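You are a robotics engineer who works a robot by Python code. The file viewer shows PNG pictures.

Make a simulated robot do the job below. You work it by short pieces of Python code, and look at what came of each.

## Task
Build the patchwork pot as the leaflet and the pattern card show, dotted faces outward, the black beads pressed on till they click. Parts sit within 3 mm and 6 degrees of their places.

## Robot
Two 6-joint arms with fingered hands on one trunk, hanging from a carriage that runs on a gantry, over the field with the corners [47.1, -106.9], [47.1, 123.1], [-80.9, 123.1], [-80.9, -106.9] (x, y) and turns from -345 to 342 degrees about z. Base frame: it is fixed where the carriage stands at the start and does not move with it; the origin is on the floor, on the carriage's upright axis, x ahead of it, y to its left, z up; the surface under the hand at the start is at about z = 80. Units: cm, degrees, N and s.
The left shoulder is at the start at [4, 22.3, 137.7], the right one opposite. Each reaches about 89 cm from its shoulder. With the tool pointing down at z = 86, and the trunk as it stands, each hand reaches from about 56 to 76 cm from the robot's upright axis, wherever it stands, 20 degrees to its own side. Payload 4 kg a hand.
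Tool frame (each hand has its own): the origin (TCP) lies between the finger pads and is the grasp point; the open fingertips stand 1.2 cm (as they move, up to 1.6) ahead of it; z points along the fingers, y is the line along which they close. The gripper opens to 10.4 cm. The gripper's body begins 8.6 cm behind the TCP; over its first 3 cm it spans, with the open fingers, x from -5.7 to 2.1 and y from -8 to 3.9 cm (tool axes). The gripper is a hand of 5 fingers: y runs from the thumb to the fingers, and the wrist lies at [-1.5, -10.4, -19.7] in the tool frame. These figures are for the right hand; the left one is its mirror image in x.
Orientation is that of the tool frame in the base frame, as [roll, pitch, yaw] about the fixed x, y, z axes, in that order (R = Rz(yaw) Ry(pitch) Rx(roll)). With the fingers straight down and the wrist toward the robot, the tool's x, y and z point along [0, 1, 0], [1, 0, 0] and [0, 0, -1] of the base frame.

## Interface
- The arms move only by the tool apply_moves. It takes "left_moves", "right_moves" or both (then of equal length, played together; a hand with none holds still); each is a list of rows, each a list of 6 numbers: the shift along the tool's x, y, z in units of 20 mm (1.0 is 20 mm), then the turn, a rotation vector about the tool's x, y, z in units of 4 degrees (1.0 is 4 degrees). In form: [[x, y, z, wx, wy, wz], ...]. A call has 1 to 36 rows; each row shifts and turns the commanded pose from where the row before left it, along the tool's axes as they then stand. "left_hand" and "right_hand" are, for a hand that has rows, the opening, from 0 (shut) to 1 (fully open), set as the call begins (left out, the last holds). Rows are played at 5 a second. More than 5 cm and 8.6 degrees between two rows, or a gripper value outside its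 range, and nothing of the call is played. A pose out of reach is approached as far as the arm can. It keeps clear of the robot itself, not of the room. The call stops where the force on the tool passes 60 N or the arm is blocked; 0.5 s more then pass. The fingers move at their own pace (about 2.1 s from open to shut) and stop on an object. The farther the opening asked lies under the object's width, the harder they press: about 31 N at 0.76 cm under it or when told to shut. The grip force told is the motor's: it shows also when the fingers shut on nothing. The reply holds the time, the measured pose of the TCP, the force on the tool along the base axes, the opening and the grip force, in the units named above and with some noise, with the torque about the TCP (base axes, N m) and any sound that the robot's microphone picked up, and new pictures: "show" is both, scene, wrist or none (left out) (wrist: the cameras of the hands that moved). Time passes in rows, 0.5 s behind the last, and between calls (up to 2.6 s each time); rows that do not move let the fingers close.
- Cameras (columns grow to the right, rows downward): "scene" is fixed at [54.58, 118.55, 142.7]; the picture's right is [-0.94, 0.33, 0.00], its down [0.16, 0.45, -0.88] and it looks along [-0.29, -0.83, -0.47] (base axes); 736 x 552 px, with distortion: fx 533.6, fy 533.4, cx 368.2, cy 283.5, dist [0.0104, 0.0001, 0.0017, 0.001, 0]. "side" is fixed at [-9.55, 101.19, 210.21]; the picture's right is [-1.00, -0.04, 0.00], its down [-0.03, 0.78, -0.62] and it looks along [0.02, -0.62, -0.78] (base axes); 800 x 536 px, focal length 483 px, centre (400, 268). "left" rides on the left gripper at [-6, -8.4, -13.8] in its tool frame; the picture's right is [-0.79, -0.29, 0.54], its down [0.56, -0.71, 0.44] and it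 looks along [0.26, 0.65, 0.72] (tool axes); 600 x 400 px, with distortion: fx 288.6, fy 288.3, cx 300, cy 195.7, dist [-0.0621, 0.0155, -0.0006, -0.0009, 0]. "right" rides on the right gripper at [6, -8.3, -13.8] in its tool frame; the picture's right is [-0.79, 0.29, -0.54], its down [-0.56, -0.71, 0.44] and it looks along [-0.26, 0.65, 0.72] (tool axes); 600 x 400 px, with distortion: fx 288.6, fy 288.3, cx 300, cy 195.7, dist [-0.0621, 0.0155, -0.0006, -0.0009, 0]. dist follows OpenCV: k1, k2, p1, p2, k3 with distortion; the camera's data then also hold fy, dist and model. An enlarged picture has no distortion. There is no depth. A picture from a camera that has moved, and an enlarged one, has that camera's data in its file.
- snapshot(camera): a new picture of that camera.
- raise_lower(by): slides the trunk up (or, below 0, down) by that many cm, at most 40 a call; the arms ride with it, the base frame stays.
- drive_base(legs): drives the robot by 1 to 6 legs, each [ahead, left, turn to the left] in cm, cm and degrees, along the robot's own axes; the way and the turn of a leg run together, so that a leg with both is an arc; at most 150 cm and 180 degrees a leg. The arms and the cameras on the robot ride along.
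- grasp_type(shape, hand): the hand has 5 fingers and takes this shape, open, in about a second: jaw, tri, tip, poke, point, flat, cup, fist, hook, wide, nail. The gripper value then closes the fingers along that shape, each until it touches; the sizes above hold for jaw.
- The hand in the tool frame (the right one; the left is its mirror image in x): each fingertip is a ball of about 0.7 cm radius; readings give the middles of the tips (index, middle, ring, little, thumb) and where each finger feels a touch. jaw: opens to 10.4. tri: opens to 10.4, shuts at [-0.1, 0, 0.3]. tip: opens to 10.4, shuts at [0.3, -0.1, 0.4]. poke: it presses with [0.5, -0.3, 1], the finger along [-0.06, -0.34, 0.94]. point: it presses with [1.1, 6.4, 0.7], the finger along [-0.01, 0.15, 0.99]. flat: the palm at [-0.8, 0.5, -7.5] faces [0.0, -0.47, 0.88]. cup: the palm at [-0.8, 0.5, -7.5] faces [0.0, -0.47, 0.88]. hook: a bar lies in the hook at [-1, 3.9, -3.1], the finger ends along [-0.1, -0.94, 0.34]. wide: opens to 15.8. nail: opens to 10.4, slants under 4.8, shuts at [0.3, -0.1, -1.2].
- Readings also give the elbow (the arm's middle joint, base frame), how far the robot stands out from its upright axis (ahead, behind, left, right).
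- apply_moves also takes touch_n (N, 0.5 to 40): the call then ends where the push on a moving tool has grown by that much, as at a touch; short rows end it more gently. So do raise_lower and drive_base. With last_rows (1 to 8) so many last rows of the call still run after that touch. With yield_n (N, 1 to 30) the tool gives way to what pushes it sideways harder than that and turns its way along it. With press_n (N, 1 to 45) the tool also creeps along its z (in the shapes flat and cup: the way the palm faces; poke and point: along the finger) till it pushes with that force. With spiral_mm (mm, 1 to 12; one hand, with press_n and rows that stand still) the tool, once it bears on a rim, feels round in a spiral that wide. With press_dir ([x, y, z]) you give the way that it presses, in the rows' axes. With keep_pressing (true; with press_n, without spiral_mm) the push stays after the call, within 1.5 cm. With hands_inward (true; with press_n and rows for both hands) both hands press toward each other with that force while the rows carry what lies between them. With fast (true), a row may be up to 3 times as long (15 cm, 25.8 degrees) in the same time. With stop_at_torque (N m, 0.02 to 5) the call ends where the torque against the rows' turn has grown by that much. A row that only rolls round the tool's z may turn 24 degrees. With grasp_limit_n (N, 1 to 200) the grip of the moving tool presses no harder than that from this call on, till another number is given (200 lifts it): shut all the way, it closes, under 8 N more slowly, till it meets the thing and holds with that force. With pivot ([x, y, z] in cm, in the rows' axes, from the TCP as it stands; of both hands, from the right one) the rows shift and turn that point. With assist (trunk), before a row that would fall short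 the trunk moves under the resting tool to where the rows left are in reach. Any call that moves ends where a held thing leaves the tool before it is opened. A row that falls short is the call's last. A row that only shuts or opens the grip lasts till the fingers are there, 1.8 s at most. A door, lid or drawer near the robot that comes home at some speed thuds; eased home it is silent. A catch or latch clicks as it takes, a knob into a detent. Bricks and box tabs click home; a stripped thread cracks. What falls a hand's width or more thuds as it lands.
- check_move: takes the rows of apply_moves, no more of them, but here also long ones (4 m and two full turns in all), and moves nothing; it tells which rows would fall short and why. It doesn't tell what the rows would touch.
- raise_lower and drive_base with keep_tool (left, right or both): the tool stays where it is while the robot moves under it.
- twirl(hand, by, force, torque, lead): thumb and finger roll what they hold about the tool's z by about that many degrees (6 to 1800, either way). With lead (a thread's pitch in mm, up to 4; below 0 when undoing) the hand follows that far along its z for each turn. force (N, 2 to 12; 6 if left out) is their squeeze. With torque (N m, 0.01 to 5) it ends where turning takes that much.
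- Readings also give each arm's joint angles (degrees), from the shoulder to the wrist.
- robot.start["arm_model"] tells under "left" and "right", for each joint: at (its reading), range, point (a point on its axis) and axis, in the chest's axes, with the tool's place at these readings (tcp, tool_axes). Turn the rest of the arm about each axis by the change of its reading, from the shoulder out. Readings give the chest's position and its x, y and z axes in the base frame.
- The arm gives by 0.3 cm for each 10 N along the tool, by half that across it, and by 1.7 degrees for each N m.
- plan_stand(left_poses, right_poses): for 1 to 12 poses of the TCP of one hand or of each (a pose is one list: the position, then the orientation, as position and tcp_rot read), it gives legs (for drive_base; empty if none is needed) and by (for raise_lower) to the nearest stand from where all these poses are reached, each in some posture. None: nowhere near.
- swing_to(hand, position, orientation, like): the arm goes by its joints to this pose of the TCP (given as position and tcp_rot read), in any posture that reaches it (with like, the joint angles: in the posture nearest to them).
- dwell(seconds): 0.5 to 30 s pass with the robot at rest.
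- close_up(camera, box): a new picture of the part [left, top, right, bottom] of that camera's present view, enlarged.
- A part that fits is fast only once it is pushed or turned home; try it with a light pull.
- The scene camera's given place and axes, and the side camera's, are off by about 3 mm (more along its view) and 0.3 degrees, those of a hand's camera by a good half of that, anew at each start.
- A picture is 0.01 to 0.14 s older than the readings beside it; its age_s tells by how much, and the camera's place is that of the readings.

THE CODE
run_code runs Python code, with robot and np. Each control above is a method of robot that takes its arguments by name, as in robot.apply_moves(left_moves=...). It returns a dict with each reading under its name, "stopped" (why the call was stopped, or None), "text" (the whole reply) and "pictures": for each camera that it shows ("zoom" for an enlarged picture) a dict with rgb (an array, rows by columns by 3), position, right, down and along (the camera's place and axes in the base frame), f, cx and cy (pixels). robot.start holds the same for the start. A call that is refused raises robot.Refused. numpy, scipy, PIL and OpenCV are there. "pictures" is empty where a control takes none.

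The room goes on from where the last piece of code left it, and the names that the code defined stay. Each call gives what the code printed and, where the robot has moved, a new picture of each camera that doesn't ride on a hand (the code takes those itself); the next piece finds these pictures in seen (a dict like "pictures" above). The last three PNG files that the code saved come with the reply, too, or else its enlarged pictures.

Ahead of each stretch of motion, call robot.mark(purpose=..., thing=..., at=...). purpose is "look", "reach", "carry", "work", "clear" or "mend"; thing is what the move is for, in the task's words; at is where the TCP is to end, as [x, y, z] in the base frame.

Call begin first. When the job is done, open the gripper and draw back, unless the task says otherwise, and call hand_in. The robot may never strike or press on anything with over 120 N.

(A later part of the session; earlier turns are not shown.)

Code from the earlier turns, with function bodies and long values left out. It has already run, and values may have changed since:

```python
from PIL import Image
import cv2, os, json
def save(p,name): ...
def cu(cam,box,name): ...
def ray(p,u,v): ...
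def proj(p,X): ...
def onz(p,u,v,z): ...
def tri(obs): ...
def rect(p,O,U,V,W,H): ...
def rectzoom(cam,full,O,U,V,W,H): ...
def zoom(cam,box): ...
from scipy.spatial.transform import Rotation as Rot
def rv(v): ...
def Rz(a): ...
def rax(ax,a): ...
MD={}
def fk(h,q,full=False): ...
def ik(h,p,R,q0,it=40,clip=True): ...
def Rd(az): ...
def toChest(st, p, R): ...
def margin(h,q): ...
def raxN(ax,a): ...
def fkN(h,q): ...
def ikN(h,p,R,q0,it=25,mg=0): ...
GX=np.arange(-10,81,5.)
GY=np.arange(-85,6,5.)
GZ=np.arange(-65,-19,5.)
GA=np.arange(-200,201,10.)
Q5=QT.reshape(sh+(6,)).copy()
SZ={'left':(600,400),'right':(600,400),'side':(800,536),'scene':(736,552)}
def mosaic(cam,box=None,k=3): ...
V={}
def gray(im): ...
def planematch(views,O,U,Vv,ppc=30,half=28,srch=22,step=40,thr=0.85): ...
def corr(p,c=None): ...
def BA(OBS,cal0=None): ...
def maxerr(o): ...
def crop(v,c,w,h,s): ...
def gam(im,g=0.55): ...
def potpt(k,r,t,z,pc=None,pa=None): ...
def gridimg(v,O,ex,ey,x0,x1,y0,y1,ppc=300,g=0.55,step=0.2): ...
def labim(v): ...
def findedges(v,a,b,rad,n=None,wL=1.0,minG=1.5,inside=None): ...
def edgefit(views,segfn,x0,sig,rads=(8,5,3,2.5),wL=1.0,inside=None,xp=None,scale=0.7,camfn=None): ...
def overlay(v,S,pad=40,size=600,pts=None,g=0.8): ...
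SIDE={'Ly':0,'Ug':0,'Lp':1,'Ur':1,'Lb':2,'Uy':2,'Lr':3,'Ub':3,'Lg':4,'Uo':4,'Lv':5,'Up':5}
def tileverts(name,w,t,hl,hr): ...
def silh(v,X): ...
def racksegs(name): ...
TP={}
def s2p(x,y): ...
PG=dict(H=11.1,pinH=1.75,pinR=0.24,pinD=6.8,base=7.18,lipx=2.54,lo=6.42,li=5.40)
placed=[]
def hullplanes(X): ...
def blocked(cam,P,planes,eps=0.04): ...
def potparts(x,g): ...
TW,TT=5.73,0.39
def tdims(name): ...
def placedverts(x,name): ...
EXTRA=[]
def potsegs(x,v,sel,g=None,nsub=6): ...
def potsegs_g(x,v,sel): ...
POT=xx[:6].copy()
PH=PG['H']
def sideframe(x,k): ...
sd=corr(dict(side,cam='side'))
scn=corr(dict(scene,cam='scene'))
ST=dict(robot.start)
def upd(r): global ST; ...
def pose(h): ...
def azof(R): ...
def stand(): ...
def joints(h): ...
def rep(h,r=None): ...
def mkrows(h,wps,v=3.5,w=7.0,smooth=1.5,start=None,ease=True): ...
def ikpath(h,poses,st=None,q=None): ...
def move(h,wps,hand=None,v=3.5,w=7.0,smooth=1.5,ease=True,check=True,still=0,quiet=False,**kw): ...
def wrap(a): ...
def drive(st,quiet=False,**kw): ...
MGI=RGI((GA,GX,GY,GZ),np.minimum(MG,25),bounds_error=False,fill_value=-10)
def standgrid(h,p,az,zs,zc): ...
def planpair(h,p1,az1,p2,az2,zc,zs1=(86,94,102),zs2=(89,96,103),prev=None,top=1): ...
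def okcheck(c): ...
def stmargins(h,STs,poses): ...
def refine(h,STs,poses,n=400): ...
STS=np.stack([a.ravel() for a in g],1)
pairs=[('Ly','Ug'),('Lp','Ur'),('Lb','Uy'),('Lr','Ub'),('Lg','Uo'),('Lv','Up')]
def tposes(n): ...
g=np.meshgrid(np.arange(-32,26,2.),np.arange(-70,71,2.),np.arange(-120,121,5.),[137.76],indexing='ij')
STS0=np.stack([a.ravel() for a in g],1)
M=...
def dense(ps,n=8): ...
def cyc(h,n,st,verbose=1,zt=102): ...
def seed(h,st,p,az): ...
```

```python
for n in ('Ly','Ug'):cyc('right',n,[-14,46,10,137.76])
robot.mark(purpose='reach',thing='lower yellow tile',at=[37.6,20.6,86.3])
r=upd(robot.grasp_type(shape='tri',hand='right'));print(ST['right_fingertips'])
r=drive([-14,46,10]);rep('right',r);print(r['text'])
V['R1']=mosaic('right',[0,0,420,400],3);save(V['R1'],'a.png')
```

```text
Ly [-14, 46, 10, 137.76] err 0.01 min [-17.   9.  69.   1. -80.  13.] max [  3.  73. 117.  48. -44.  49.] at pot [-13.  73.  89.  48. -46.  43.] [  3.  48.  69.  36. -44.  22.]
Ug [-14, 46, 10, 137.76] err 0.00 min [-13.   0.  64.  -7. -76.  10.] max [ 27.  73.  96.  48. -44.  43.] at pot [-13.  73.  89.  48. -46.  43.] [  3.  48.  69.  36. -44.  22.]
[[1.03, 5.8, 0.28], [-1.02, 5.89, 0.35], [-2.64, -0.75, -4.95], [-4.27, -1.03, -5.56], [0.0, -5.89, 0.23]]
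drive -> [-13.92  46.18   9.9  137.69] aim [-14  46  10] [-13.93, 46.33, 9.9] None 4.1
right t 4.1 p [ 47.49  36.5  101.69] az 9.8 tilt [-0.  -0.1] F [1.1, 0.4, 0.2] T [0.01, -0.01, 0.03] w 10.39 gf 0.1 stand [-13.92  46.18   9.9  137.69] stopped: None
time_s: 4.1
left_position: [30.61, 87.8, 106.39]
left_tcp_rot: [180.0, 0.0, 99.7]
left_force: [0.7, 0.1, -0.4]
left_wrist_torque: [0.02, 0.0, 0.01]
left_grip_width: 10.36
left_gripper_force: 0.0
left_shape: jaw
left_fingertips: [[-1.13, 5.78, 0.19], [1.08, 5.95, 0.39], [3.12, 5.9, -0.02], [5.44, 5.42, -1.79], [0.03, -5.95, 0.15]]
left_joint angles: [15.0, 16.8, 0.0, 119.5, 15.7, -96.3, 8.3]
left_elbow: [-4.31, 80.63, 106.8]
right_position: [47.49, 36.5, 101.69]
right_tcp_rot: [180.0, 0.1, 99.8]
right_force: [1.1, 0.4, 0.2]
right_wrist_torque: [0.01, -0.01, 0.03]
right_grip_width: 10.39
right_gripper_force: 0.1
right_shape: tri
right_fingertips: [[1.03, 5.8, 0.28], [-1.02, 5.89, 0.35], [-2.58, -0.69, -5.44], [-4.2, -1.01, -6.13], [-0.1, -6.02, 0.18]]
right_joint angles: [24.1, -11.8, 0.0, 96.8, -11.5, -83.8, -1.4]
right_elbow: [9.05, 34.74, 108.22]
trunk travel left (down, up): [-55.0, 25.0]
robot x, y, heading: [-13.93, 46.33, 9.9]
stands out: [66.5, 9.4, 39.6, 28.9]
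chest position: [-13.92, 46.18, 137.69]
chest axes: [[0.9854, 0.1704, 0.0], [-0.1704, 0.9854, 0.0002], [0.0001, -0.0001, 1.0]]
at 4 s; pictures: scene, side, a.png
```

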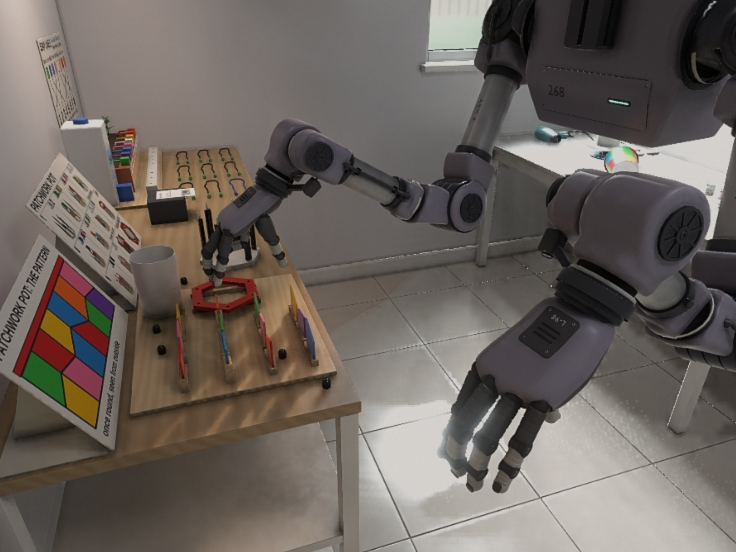

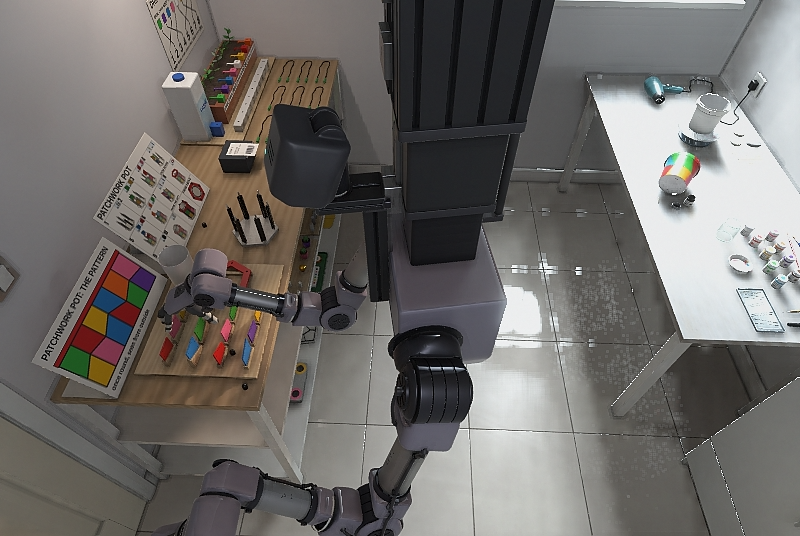

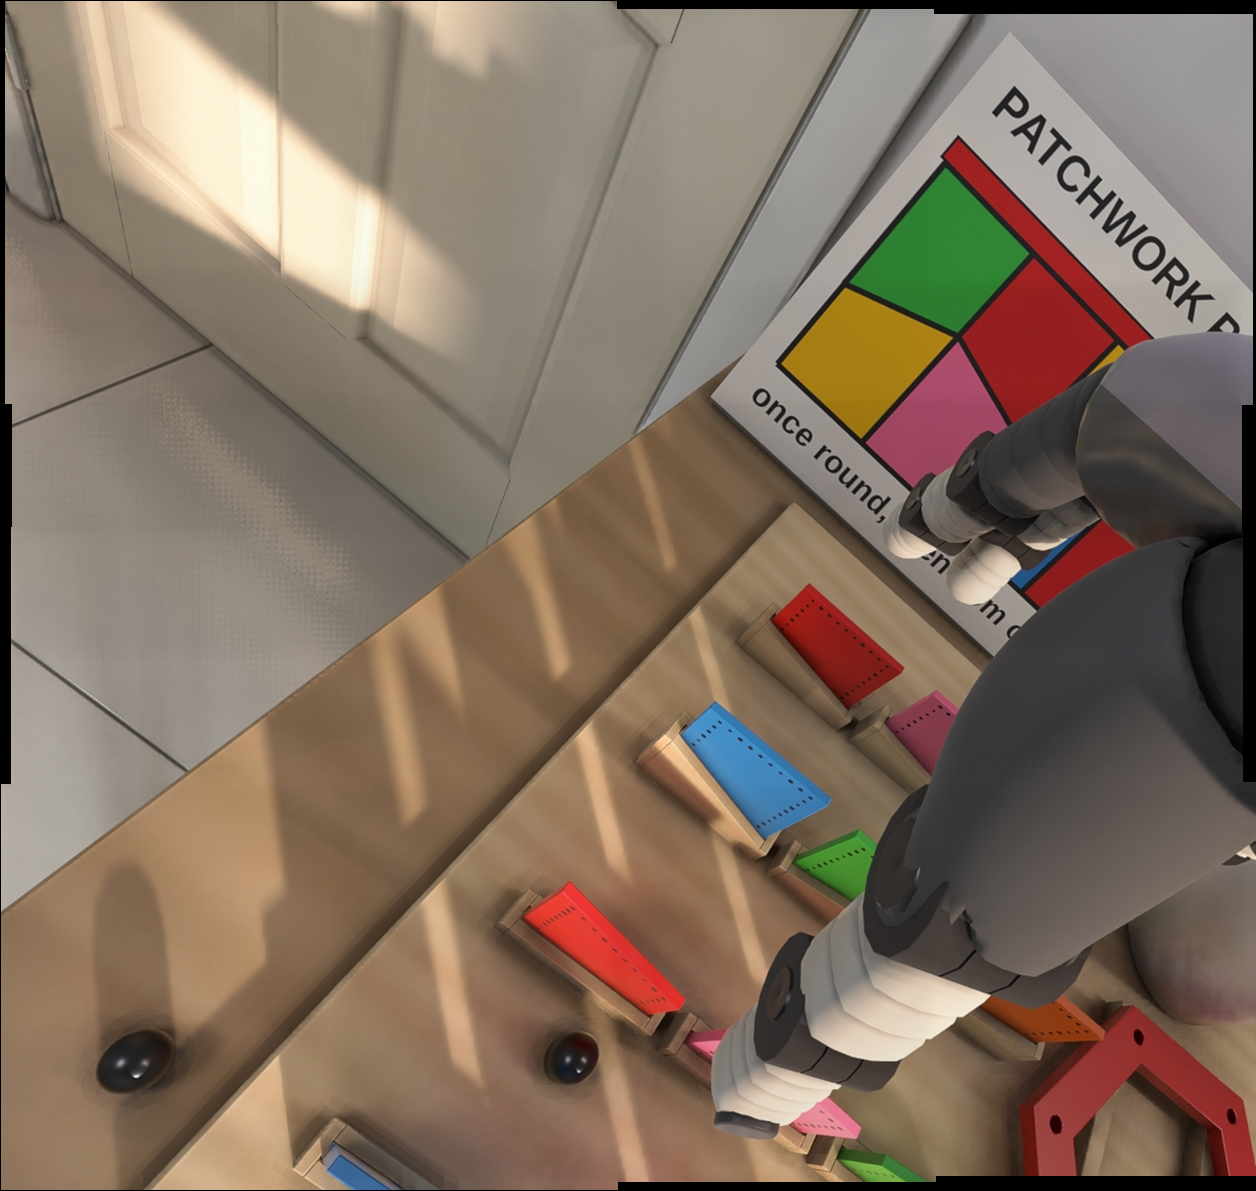

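```python
def zoomat(cam,X,k=6):
    W,H=SZ[cam];full={'side':sd,'scene':scn}.get(cam)
    if full is None: full=corr(dict(robot.snapshot(camera=cam)['pictures'][cam],cam=cam))
    u,v=proj(full,X)[0];w,h=W/k,H/k;u=np.clip(u,w/2,W-w/2-1);v=np.clip(v,h/2,H-h/2-1)
    return dict(zoom(cam,[u-w/2,v-h/2,u+w/2,v+h/2]),cam=cam)
def worldshift(v,names):
    def f(x,vv,sel):
        out=[];sels=[]
        for i,n in enumerate(names):
            t=TP[n].copy();S,s=racksegs(n)(t,vv,None if sel is None else sel[i]);out.append(S);sels.append(s)
        c=np.array(vv['position'])
        return (np.vstack(out)-c)@rv(np.radians(x[3:])).T+c+x[:3],sels
    return edgefit([v],f,np.zeros(6),[.2,.2,.2,.2,.2,.2],rads=(10,7,4,3,2),wL=.5),f
(xx,inf),f=worldshift(corr(V['R1']),['Lr','Ub','Ur']);print(xx,inf['n'],inf['inl'],inf['sd'])
for n in ['Lr','Ub','Ur']:
    c=np.array(corr(V['R1'])['position']);print(n,(TP[n][:3]-c)@rv(np.radians(xx[3:])).T+c+xx[:3]-TP[n][:3])
p,R=pose('right')
a=zoomat('scene',p+[0,0,7],4.5);b=zoomat('side',p+[0,0,5],6)
Image.fromarray(np.hstack([gam(a['rgb'])[:536],gam(b['rgb'])[:536]])).save('a.png')
```

```text
[-0.14  0.23  0.08  0.06 -0.1   0.11] [180] [180] [0.05 0.08 0.05 0.15 0.11 0.06]
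Lr [-0.07  0.28  0.08]
Ub [-0.08  0.29  0.1 ]
Ur [-0.08  0.3   0.11]
at 4 s; pictures: a.png
```

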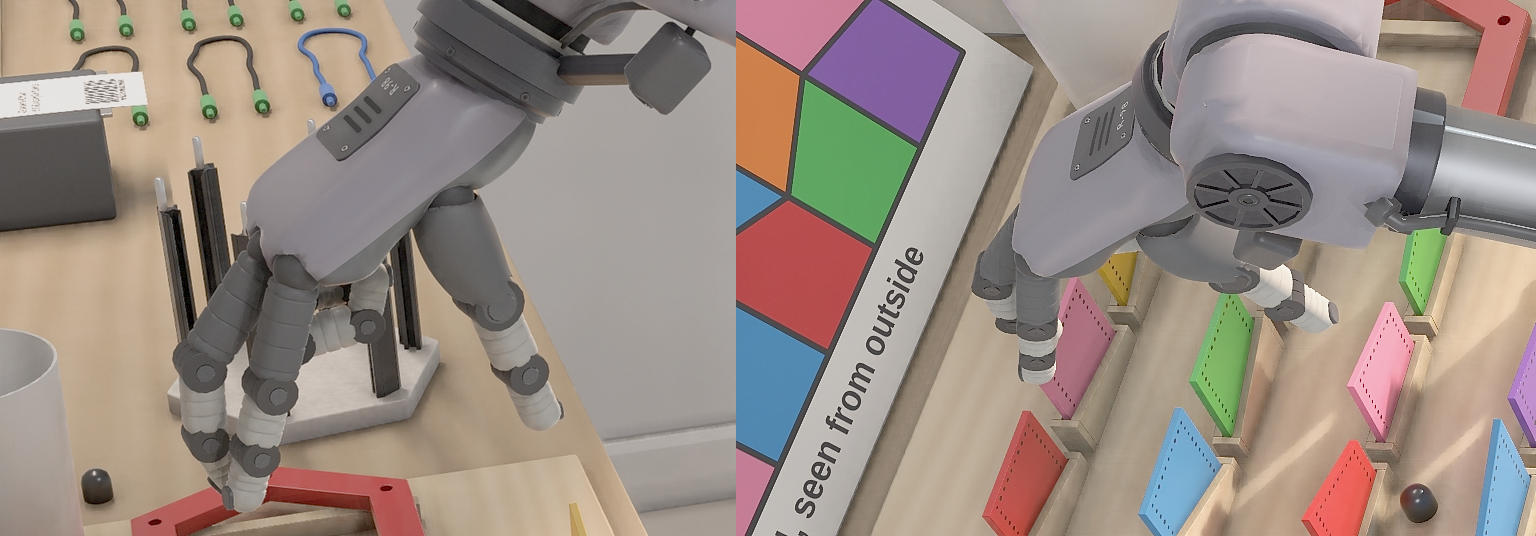

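```python
robot.mark(purpose='reach',thing='lower yellow tile',at=[37.5,20.95,86.3])
r=move('right',[((37.5,20.95,93.5),Rd(0)),((37.5,20.95,90.8),Rd(0),2)],hand=0.3,v=3)
print(ST['right_fingertips'])
def handview(h,box=None,k=3):
    if box is None: box=[170,130,380,400] if h=='right' else [220,130,430,400]
    return mosaic(h,box,k)
V['R2']=mosaic('right',[100,100,420,400],3);save(V['R2'],'a.png')
```

```text
right t 6.6 p [37.43 21.06 90.69] az -0.0 tilt [-0.1 -0. ] F [-0.4, -0.1, 0.2] T [-0.03, -0.02, 0.01] w 3.09 gf 0.0 stand [-13.93  46.21   9.9  137.69] stopped: None
    {"right joints allow a turn about the tool's z of": [110.0, -120.0]}
[[0.81, 2.36, 0.42], [-0.98, 2.19, 0.39], [-2.58, -0.69, -5.44], [-4.2, -1.01, -6.13], [0.02, -2.31, 0.27]]
at 7 s; pictures: scene, side, a.png
```

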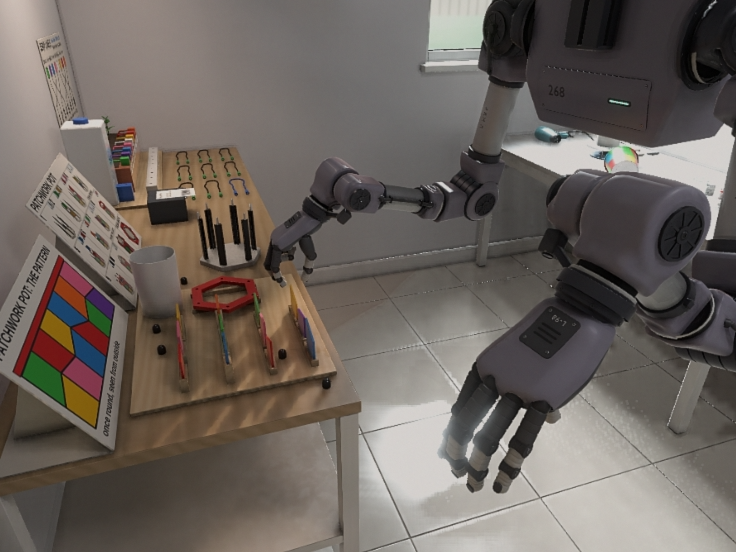

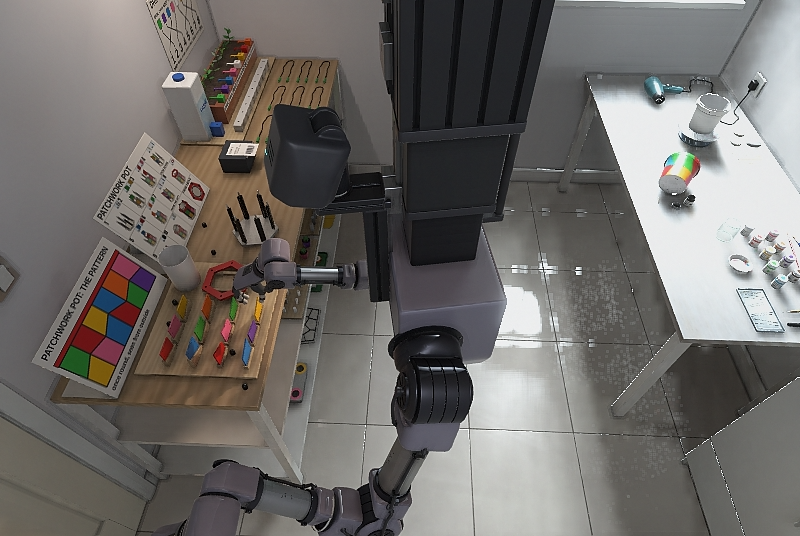

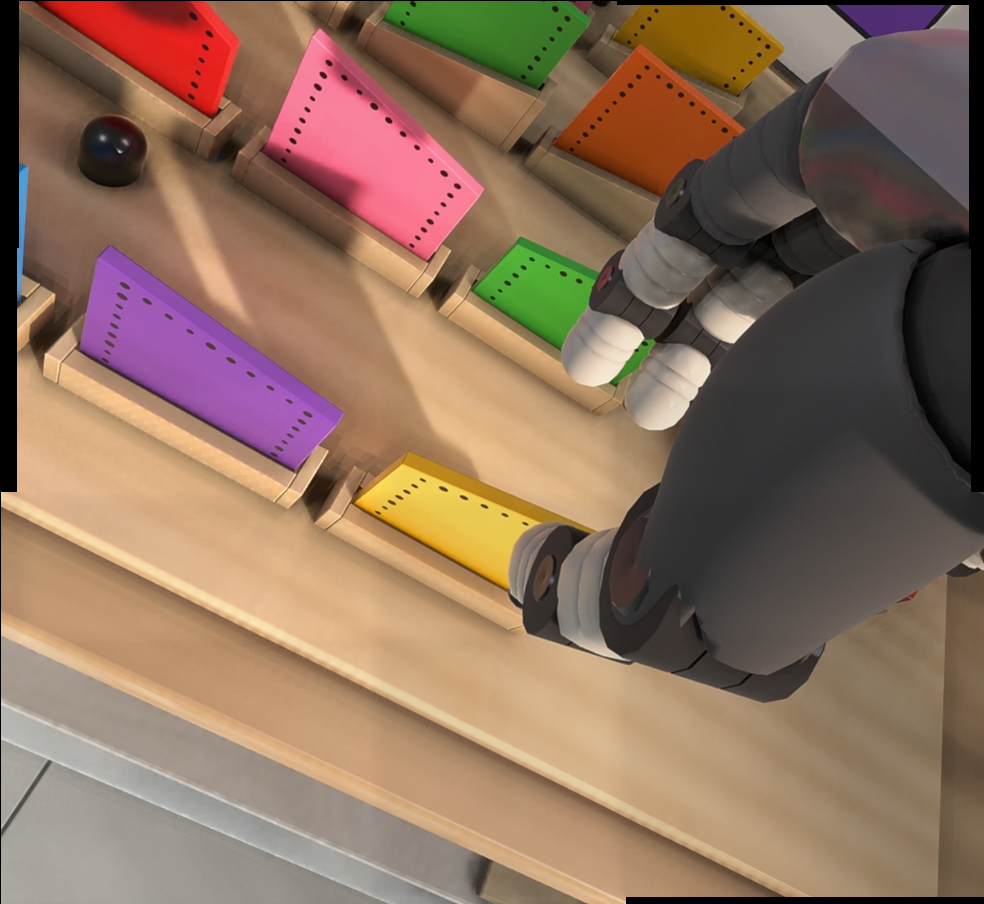

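```python
v=corr(V['R2'])
(xx,inf),f=worldshift(v,['Lv','Lp','Ly','Lg','Uo','Lr','Ug']);print(xx,inf['n'],inf['inl'],inf['sd'])
c=np.array(v['position']);print((TP['Ly'][:3]-c)@rv(np.radians(xx[3:])).T+c+xx[:3]-TP['Ly'][:3])
p,R=pose('right')
ims=[overlay(v,f(xx,v,None)[0],size=600,pad=0)]
tips=np.array(ST['right_fingertips'])@R.T+p
for cam,k in(('scene',6),('side',6)):
    z=corr(zoomat(cam,p+[0,0,1],k));c_=crop(z,proj(z,p+[0,0,1])[0],330,400,1.5);im=gam(c_['rgb'],.7).copy()
    for q in proj(c_,tips): cv2.circle(im,tuple(q.round().astype(int)),int(0.7*c_['f']/np.linalg.norm(p-c_['position'])),(0,255,255),1)
    ims.append(im)
Image.fromarray(np.hstack(ims)).save('a.png')
```

```text
[-0.22  0.25 -0.05 -0.07 -0.23  0.02] [364] [334] [0.02 0.03 0.03 0.08 0.08 0.04]
[-0.12  0.23 -0.01]
at 7 s; pictures: a.png
```

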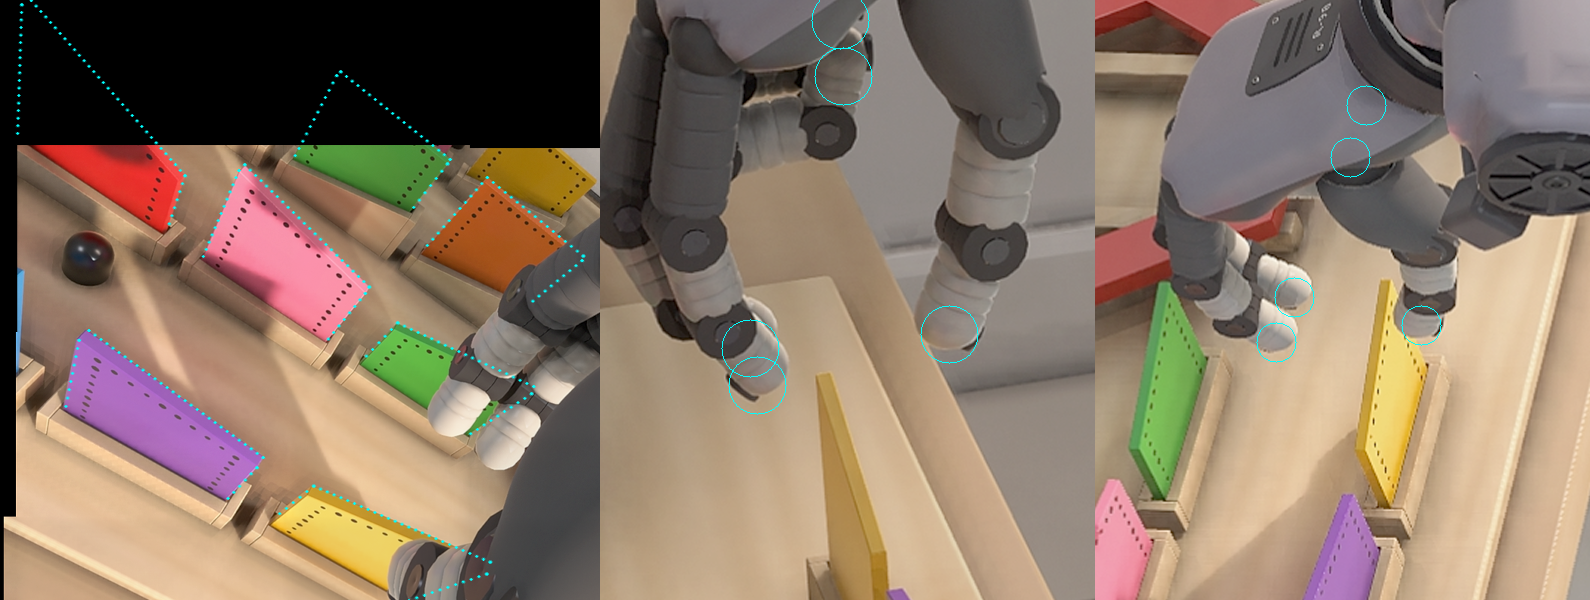

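```python
robot.mark(purpose='reach',thing='lower yellow tile',at=[37.45,20.94,86.27])
r=move('right',[((37.45,20.94,86.27),Rd(0))],v=1.6)
r=upd(robot.apply_moves(right_moves=[[0,0,0,0,0,0]],right_hand=0,grasp_limit_n=15));rep('right',r);print(ST['right_fingertips'])
V['R3']=mosaic('right',[170,170,370,400],3);
p,R=pose('right')
z=corr(zoomat('scene',p+[0,0,1],6));c_=crop(z,proj(z,p+[0,0,1])[0],330,400,1.5)
im=V['R3']['rgb'];im=cv2.resize(im,(int(im.shape[1]*600/im.shape[0]),600))
Image.fromarray(np.hstack([im,gam(c_['rgb'],.7)])).save('a.png')
```

```text
right t 8.3 p [37.43 20.85 86.4 ] az -0.0 tilt [-0.1 -0. ] F [0.0, 0.1, 0.3] T [0.02, 0.03, 0.0] w 3.09 gf 0.0 stand [-13.92  46.2    9.9  137.69] stopped: None
    {"right joints allow a turn about the tool's z of": [130.0, -130.0]}
right t 10.2 p [37.47 20.86 86.41] az -0.0 tilt [-0.1 -0. ] F [1.1, 0.6, 1.1] T [0.03, -0.02, -0.03] w 0.08 gf 14.6 stand [-13.91  46.2    9.9  137.69] stopped: None
    {'left_mean force': [0.02, 0.13, 0.14], 'right_mean force': [-0.12, -0.06, 0.22], 'right_touch': [[0.62, 0.03, 0.51], [-0.96, 0.05, 0.29], None, None, [0.01, -0.45, 0.27]], "right joints allow a turn about the tool's z of": [130.0, -130.0]}
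[[0.59, 0.35, 0.38], [-1.01, 0.52, 0.26], [-2.62, -0.73, -5.96], [-4.13, -1.01, -6.48], [-0.03, -1.0, 0.25]]
at 10 s; pictures: scene, side, a.png
```

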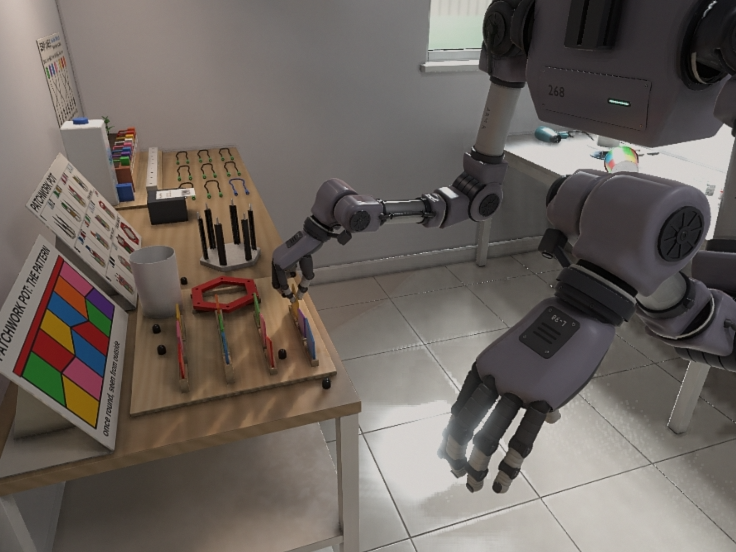

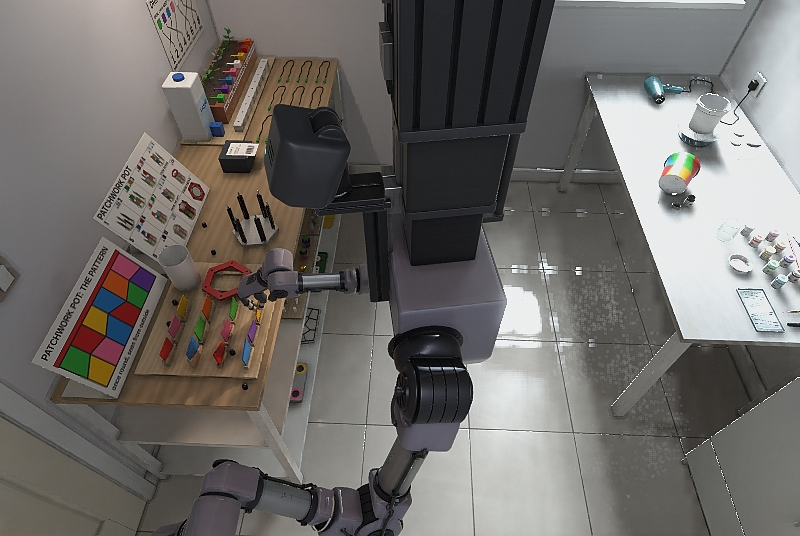

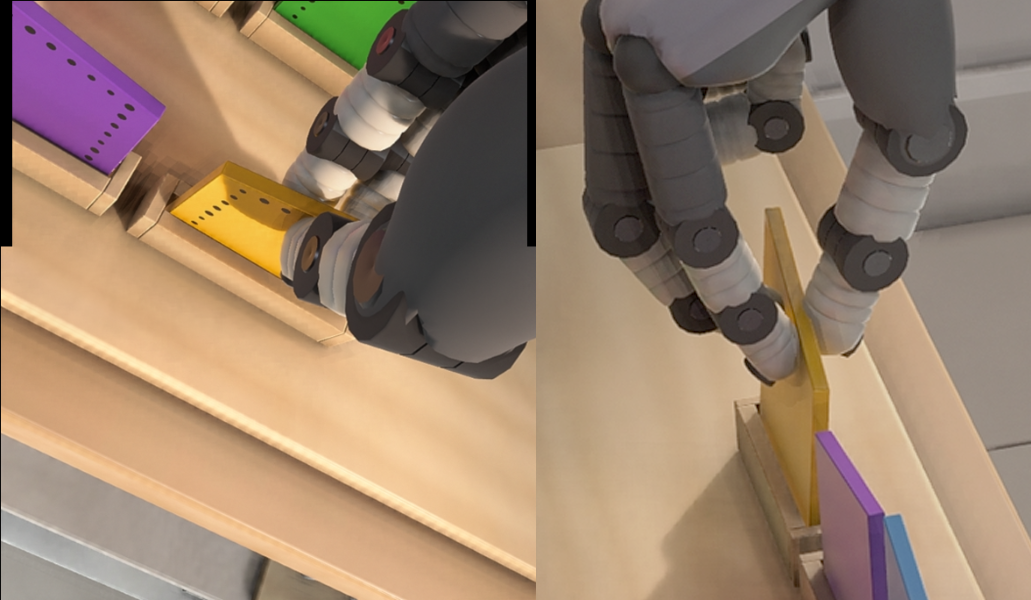

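```python
o,Rs=sideframe(POT,0);az=azof(Rs);OFF=np.array([-0.12,0.23,0])
tgt=np.r_[o[:2],100.5]+OFF+Rd(az)@[0.05,0.2,0]
robot.mark(purpose='carry',thing='lower yellow tile',at=[float(tgt[0]),float(tgt[1]),92.5])
p,R=pose('right')
r=move('right',[(p+[0,0,3.5],R,1.3),((38,16,95),Rd(-3)),((40.8,-4,101),Rd(az*0.8)),(tgt,Rd(az),2.5)],v=3.2)
print(ST['right_fingertips'])
V['R4']=mosaic('right',[130,150,450,400],3);
p,R=pose('right')
V['C4']=zoomat('scene',[45,-14,92],4.5);V['S4']=zoomat('side',[45,-14,92],6)
save(V['R4'],'a.png');Image.fromarray(np.hstack([gam(V['C4']['rgb'],.8)[:536],V['S4']['rgb'][:536]])).save('b.png')
```

```text
right t 14.1 p [ 42.19 -13.3  100.29] az -21.2 tilt [0.4 0.4] F [-0.2, -0.3, 0.8] T [0.02, 0.01, 0.0] w 0.01 gf 14.5 stand [-13.92  46.2    9.9  137.69] stopped: None
    {'right_touch': [[0.56, -0.09, 0.39], [-1.0, -0.14, 0.26], None, None, [0.04, -0.53, 0.3]], "right joints allow a turn about the tool's z of": [110.0, -70.0]}
[[0.59, 0.35, 0.38], [-0.98, 0.38, 0.29], [-2.7, -0.46, -6.58], [-4.25, -0.73, -7.17], [-0.03, -1.0, 0.25]]
at 14 s; pictures: scene, side, a.png, b.png
```

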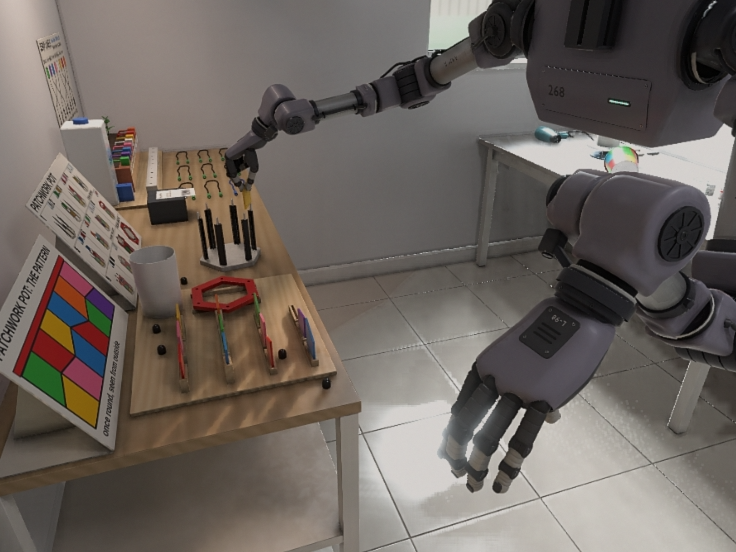

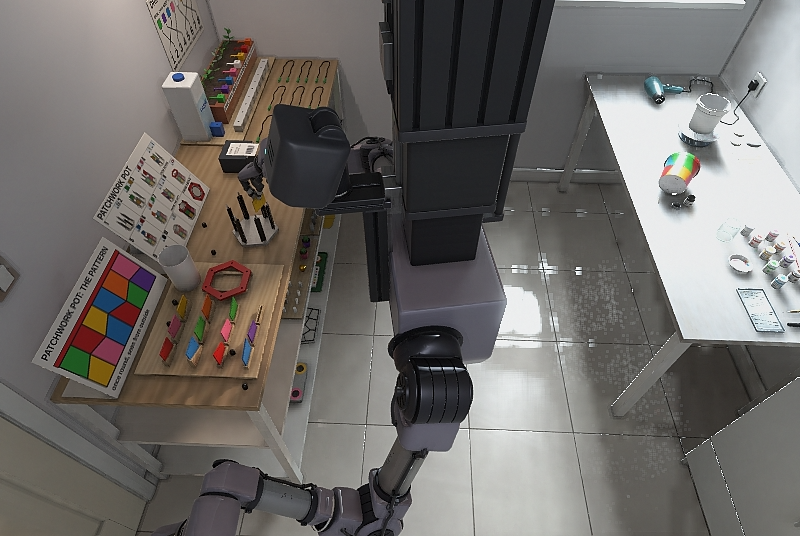

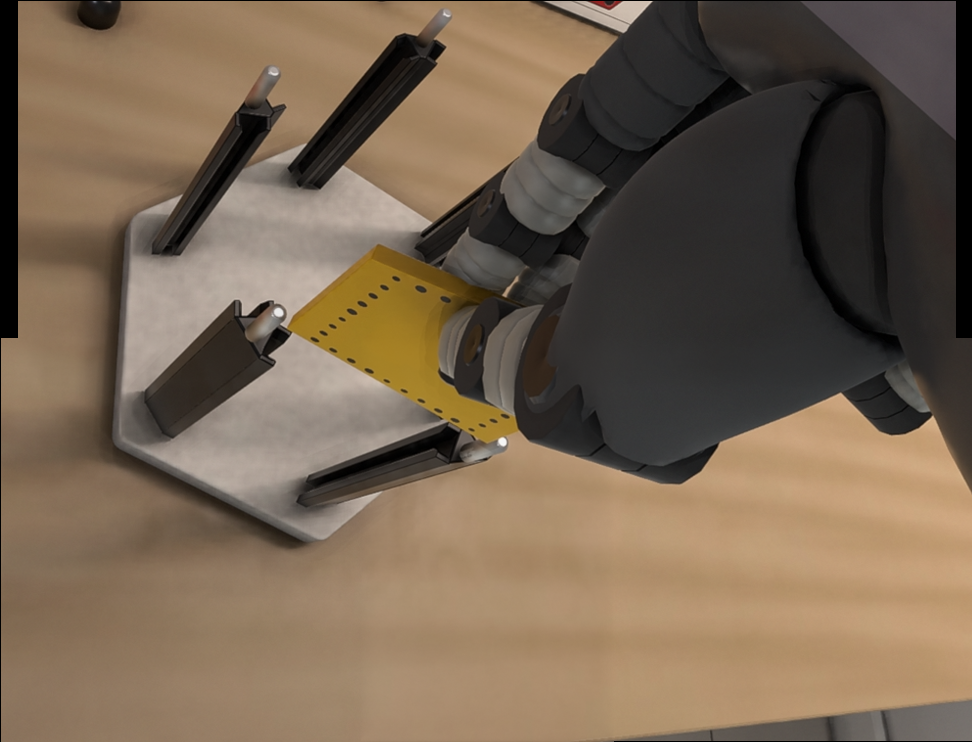

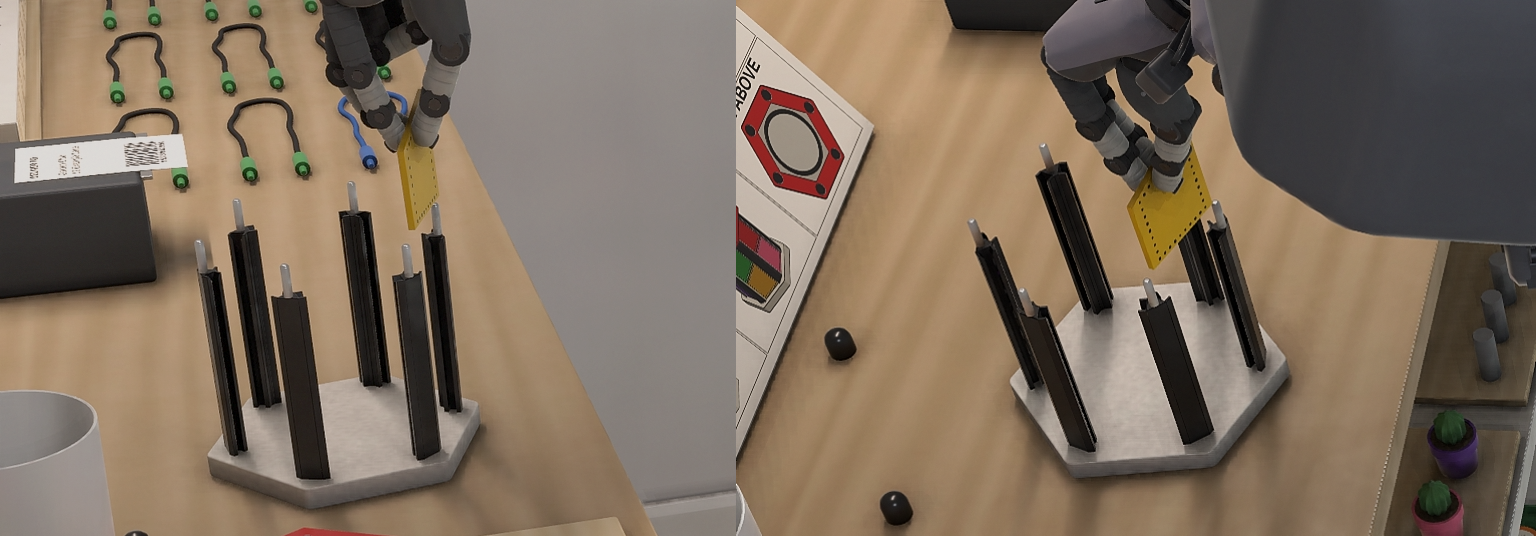

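```python
v=V['R4']
poly=np.array([(800,-400),(655,0),(535,110),(495,170),(465,200),(433,265),(433,372),(456,404),(518,444),(640,492),(722,486),(734,444),(850,414),(890,444),(938,424),(972,495),(1600,900),(1600,-400)],float)
HM={'right':(poly-[v['cx'],v['cy']])/v['f']};HM['left']=HM['right']*[-1,1]
from matplotlib.path import Path as MPath
```

```text
Traceback (most recent call last):
  File "code30", line 5, in <module>
    from matplotlib.path import Path as MPath
ModuleNotFoundError: No module named 'matplotlib'
at 14 s; pictures: none, as the robot has not moved
```

```python
def inpoly(P,poly):
    c=poly.astype(np.float32).reshape(-1,1,2)
    return np.array([cv2.pointPolygonTest(c,(float(a),float(b)),False)>=0 for a,b in P],bool)
def nothand(v,pts,nr=None):
    if v['cam'] not in HM or len(pts)==0: return np.ones(len(pts),bool)
    return ~inpoly(pts,HM[v['cam']]*v['f']+[v['cx'],v['cy']])
HUE={'y':46,'g':112,'p':338,'r':2,'b':208,'o':20,'v':272}
def samp(v,P): return cv2.remap(v['rgb'],P[None,:,0].astype(np.float32),P[None,:,1].astype(np.float32),cv2.INTER_LINEAR,borderMode=cv2.BORDER_REPLICATE)
def iscol(v,P,c):
    hsv=cv2.cvtColor(samp(v,P).astype(np.float32)/255,cv2.COLOR_RGB2HSV)[0]
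    return (np.abs(wrap(hsv[:,0]-HUE[c]))<{'y':12,'g':35,'p':15,'r':12,'b':25,'o':11,'v':22}[c])&(hsv[:,1]>{'y':.58,'o':.62,'r':.5,'p':.25}.get(c,.3))&(hsv[:,2]>0.12)
def tileinside(c):
    def f(v,pts,nr):
        if len(pts)==0:return np.zeros(0,bool)
        return iscol(v,pts+2.5*nr,c)&~iscol(v,pts-2.5*nr,c)&nothand(v,pts)
    return f
def tilemodel(name,o0,R0_,pot=None):
    vt=tileverts(name,TW,TT,*tdims(name))
    def posef(x): return o0+R0_@x[:3],R0_@rv(np.radians(x[3:6]))
    def f(x,v,sel):
        o,R=posef(x);X=vt@R.T+o
        if sel is None:
            sel=np.array([(i,j,(m+.05)/4,(m+.95)/4) for i,j in silh(v,X) for m in range(4) if abs(i-j)!=4]+[(i,j,.1,.9) for i,j in silh(v,X) if abs(i-j)==4])
            if pot is not None:
                pl=[hullplanes(p_) for p_ in potparts(pot,PG)[0]]+[hullplanes(placedverts(pot,n)) for n in placed]
                i,j=sel[:,0].astype(int),sel[:,1].astype(int);ok=np.ones(len(sel),bool)
                for t in(sel[:,2],sel[:,3]): ok&=~blocked(np.array(v['position']),X[i]+(X[j]-X[i])*t[:,None],pl)
                sel=sel[ok]
        i,j=sel[:,0].astype(int),sel[:,1].astype(int)
        return np.stack([X[i]+(X[j]-X[i])*sel[:,2:3],X[i]+(X[j]-X[i])*sel[:,3:4]],1),sel
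    return f,posef,vt
def camshift(v,x,c):
    """move camera rigidly: turn x[3:] about world point c, shift x[:3]"""
    R=rv(np.radians(x[3:6]));q=dict(v);q['position']=R@(np.array(v['position'])-c)+c+x[:3]
    for k in('right','down','along'):q[k]=R@v[k]
    if '_lab' in v:q['_lab']=v['_lab']
    return q
def fitpot(views,rads=(4,3,2),free=False):
    x,inf=edgefit(views,potsegs,POT,[.3,.3,.1 if free else .003,2]+[1. if free else .003]*2,rads=rads);return x,inf
def camonpot(v,pot,off,rads=(12,8,5,3,2)):
    labim(v);c=pot[:3]+[0,0,PH]
    x,inf=edgefit([v],lambda x,vv,sel:potsegs(pot,vv,sel),np.r_[-np.array(off),0,0,0],[.3,.3,.3,.4,.4,.4],rads=rads,inside=nothand,camfn=lambda x,vv:camshift(vv,x,c))
    return camshift(v,x,c),x,inf
def camfrom(h,p,R):
    return p+R@np.array([6,-8.3,-13.8] if h=='right' else [-6,-8.4,-13.8])
print('cam pos in picture',V['R4']['position'],'from last reading',camfrom('right',*pose('right')), 'R3',V['R3']['position'])
C4,S4,R4=corr(V['C4']),corr(V['S4']),corr(V['R4'])
# tile frame in tool frame: x_tile=-x_tool, y_tile=y_tool, z_tile=-z_tool
RTT=np.diag([-1.,1,-1])
p,R=pose('right');o0=p-OFF+R@[-0.05,-0.3,4.95];Rt0=R@RTT
EXTRA[:]=[hullplanes(tileverts('Ly',TW+.3,TT+.3,*tdims('Ly'))@Rt0.T+o0)]
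px,inf=fitpot([C4,S4]);print(px,inf['n'],inf['inl'])
R4c,cx,inf=camonpot(R4,px,OFF);print('camshift',cx,inf['n'],inf['inl'],inf['sd'])
f,posef,vt=tilemodel('Ly',o0,Rt0,px)
for vs in ([R4c],[C4,S4],[R4c,C4,S4]):
    x,inf=edgefit(vs,f,np.zeros(6),[.3,.3,.3,4,3,4],rads=(14,9,5,3,2),wL=.5,inside=tileinside('y'))
    o,Rt=posef(x);os_,Rs=sideframe(px,0)
    print(x,inf['inl'],inf['n'],inf['sd'],'| in side frame',Rs.T@(o-os_),np.degrees(Rot.from_matrix(Rs.T@Rt).as_rotvec()))
Image.fromarray(np.hstack([overlay(v,np.vstack([f(x,v,None)[0],potsegs(px,v,None)[0]]),size=560,pad=0) for v in(R4c,C4,S4)])).save('a.png')
```

```text
cam pos in picture [ 36.42  -4.8  114.33] from last reading [ 36.68  -4.83 114.19] R3 [ 29.13  26.88 100.14]
[ 47.35 -15.78  81.86   8.6   -0.     0.  ] [560, 402] [555, 399]
camshift [ 0.18 -0.06 -0.04  0.1   0.11  0.01] [430] [426] [0.01 0.01 0.03 0.06 0.07 0.04]
[-0.01 -0.32  0.28  0.4  -0.94 -0.53] [91] [91] [0.03 0.04 0.09 0.21 0.23 0.2 ] | in side frame [-0.25 -0.29 13.76] [ 0.   -0.54 -0.33]
[-0.02 -0.33  0.36  0.5  -1.48 -0.33] [41, 55] [46, 55] [0.05 0.03 0.04 0.37 0.74 0.32] | in side frame [-0.25 -0.29 13.84] [ 0.1  -1.08 -0.13]
[-0.03 -0.35  0.35  0.46 -0.91 -0.39] [90, 40, 52] [90, 46, 54] [0.01 0.02 0.04 0.15 0.21 0.17] | in side frame [-0.26 -0.31 13.83] [ 0.06 -0.51 -0.19]
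at 14 s; pictures: a.png
```

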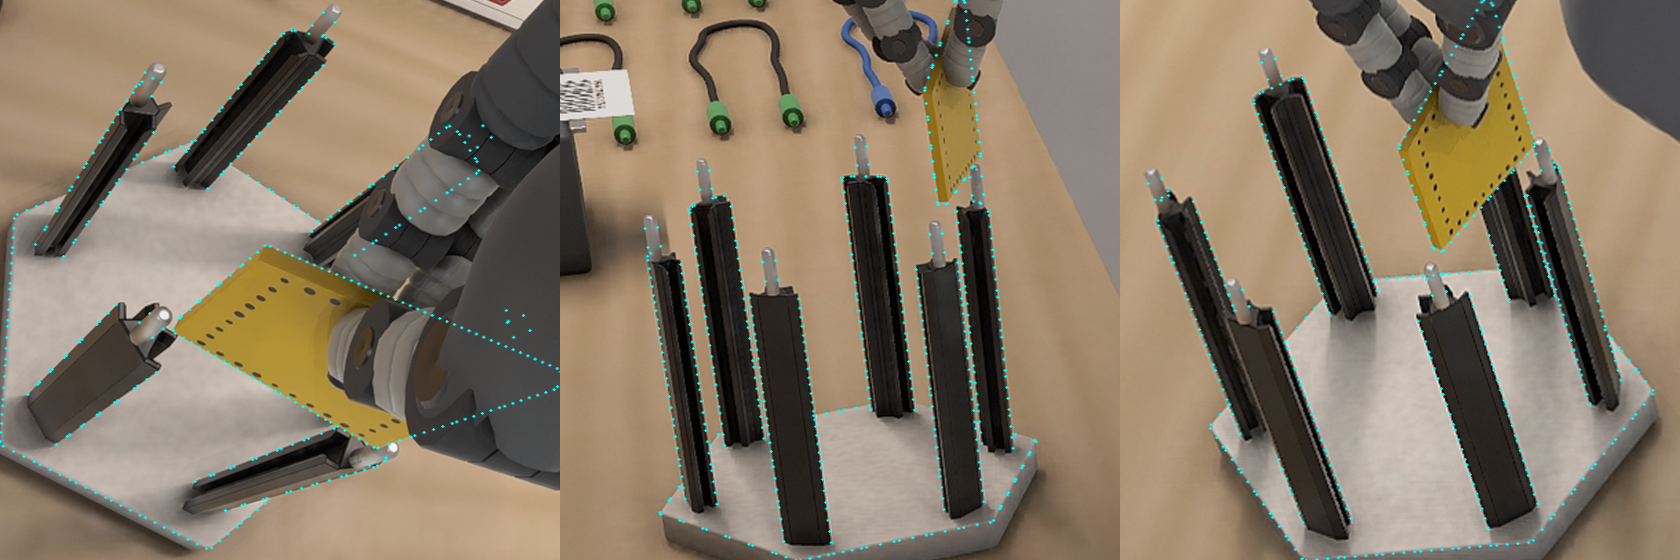

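```python
MOUNT={}
for h,k in(('left','L0'),('right','R0')):
    p=np.array(robot.start[h+'_position']);R=Rot.from_euler('xyz',robot.start[h+'_tcp_rot'],degrees=True).as_matrix();v=V[k]
    B=R.T@np.array([v['right'],v['down'],v['along']]).T;u,_,vt_=np.linalg.svd(B);MOUNT[h]=(R.T@(v['position']-p),u@vt_)
print(MOUNT['right'][0],MOUNT['left'][0])
def toolfromcam(v):
    B=np.array([v['right'],v['down'],v['along']]).T;u,_,vt_=np.linalg.svd(B);R=u@vt_@MOUNT[v['cam']][1].T
    return np.array(v['position'])-R@MOUNT[v['cam']][0],R
def fresh(h,v=None):
    v=v or dict(robot.snapshot(camera=h)['pictures'][h],cam=h)
    p,R=toolfromcam(v);ST[h+'_position']=list(p);ST[h+'_tcp_rot']=list(Rot.from_matrix(R).as_euler('xyz',degrees=True));return p,R
print(pose('right')[0],fresh('right')[0])
G={}  # held tile in tool frame
def measure(h,name,rads=(12,8,5,3,2),show=True,fixed=('scene','side'),refit=True):
    global POT,OFF,M
    box=[150,150,350,400] if h=='right' else [250,150,450,400]
    hv=mosaic(h,box,3);p,R=fresh(h,hv);hv=corr(hv)
    fv=[corr(zoomat(c,POT[:3]+[0,0,9.5],5 if c=='scene' else 6)) for c in fixed]
    o0=p-OFF+R@G['o'];Rt0=R@G['R']
    EXTRA[:]=[hullplanes(tileverts(name,TW+.3,TT+.3,*tdims(name))@Rt0.T+o0)]
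    if refit:
        px,inf=fitpot(fv,rads=(6,4,3,2));print('pot',px[:4],'moved',px[:4]-POT[:4],inf['inl'],inf['n'])
        if np.abs((px-POT)[:2]).max()>0.04 or abs(px[3]-POT[3])>0.15: POT=px.copy();POT[4:]=0
    hc,cx,inf=camonpot(hv,POT,OFF);print('camshift',cx,inf['inl'],inf['n'])
    o0=o0+OFF+cx[:3];OFF=-cx[:3]
    f,posef,vt=tilemodel(name,o0,Rt0,POT);os_,Rs=sideframe(POT,SIDE[name])
    for vs in ([hc],[hc]+fv):
        x,inf=edgefit(vs,f,np.zeros(6),[.3,.3,.3,4,3,4],rads=rads,wL=.5,inside=tileinside(name[1]))
        o,Rt=posef(x);print('  tile in side frame',Rs.T@(o-os_),np.degrees(Rot.from_matrix(Rs.T@Rt).as_rotvec()),inf['inl'],inf['n'],'sd',inf['sd'])
    pt=p-OFF;G['o']=R.T@(o-pt);G['R']=R.T@Rt
    print('  in hand',G['o'],np.degrees(Rot.from_matrix(RTT.T@G['R']).as_rotvec()))
    M=dict(hc=hc,fv=fv,o=o,R=Rt,rel=Rs.T@(o-os_),rot=np.degrees(Rot.from_matrix(Rs.T@Rt).as_rotvec()))
    if show:
        ims=[]
        for v in [hc]+fv:
            S=f(x,v,None)[0];Sp=potsegs(POT,v,None)[0];c_=crop(v,proj(v,os_+[0,0,PH+1])[0],*(2*[v['f']*14/np.linalg.norm(v['position']-os_-[0,0,PH])]),1);s=440/c_['rgb'].shape[0]
            c_=crop(v,proj(v,os_+[0,0,PH+1])[0],440/s,440/s,s);im=cv2.resize(gam(c_['rgb'],.75),(440,440))
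            for a,b in proj(c_,np.vstack([S,Sp]).reshape(-1,3)).reshape(-1,2,2):
                for t in np.linspace(0,1,max(2,int(min(np.linalg.norm(b-a),900)/9))): cv2.circle(im,tuple(np.round((a+t*(b-a))*16).astype(int).tolist()),12,(0,255,255),-1,cv2.LINE_AA,4)
            ims.append(im)
        Image.fromarray(np.hstack(ims)).save('a.png')
def goal(name,z,dx=0,dy=0):
    """TCP pose (readings frame) that puts the tile's origin z over the base"""
    os_,Rs=sideframe(POT,SIDE[name]);R=Rs@G['R'].T
    return os_+Rs@[dx,dy,z]-R@G['o']+OFF,R
p,R=pose('right');OFF=-cx[:3];G['o']=R.T@(o-(p-OFF));G['R']=R.T@Rt;print(G['o'])
pg,Rg=goal('Ly',PH+0.4);p1,_=goal('Ly',13.2);print(pg)
r=move('right',[(p1,Rg),(pg,Rg)],v=0.8,smooth=1,still=1,touch_n=4)
measure('right','Ly',rads=(8,5,3,2))
```

```text
[  5.95  -8.33 -13.89] [ -6.14  -8.26 -14.05]
[ 42.19 -13.3  100.29] [ 41.98 -13.29 100.37]
[-0.13 -0.46  4.65]
[ 42.16 -13.7   98.13]
right t 15.7 p [ 42.15 -13.95  98.15] az -21.3 tilt [0.3 0.7] F [0.0, -0.3, -0.4] T [-0.02, -0.01, -0.02] w 0.01 gf 14.9 stand [-13.93  46.2    9.9  137.69] stopped: None
    {'right_touch': [[0.62, -0.14, 0.47], [-0.96, -0.15, 0.26], None, None, [-0.02, -0.51, 0.27]], "right joints allow a turn about the tool's z of": [110.0, -60.0]}
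pot [ 47.34 -15.76  81.87   8.6 ] moved [ 0.    0.04  0.   -0.03] [597, 373] [598, 375]
camshift [ 0.12 -0.17  0.14  0.12  0.06  0.1 ] [436] [446]
  tile in side frame [ 0.26  0.02 11.59] [ 0.07  0.09 -0.3 ] [90] [90] sd [0.03 0.04 0.09 0.21 0.26 0.2 ]
  tile in side frame [ 0.26  0.02 11.58] [ 0.03  0.08 -0.27] [90, 46, 44] [90, 47, 51] sd [0.02 0.01 0.03 0.13 0.23 0.16]
  in hand [-0.13 -0.45  4.71] [ 0.34 -0.53 -0.3 ]
at 16 s; pictures: scene, side, a.png
```

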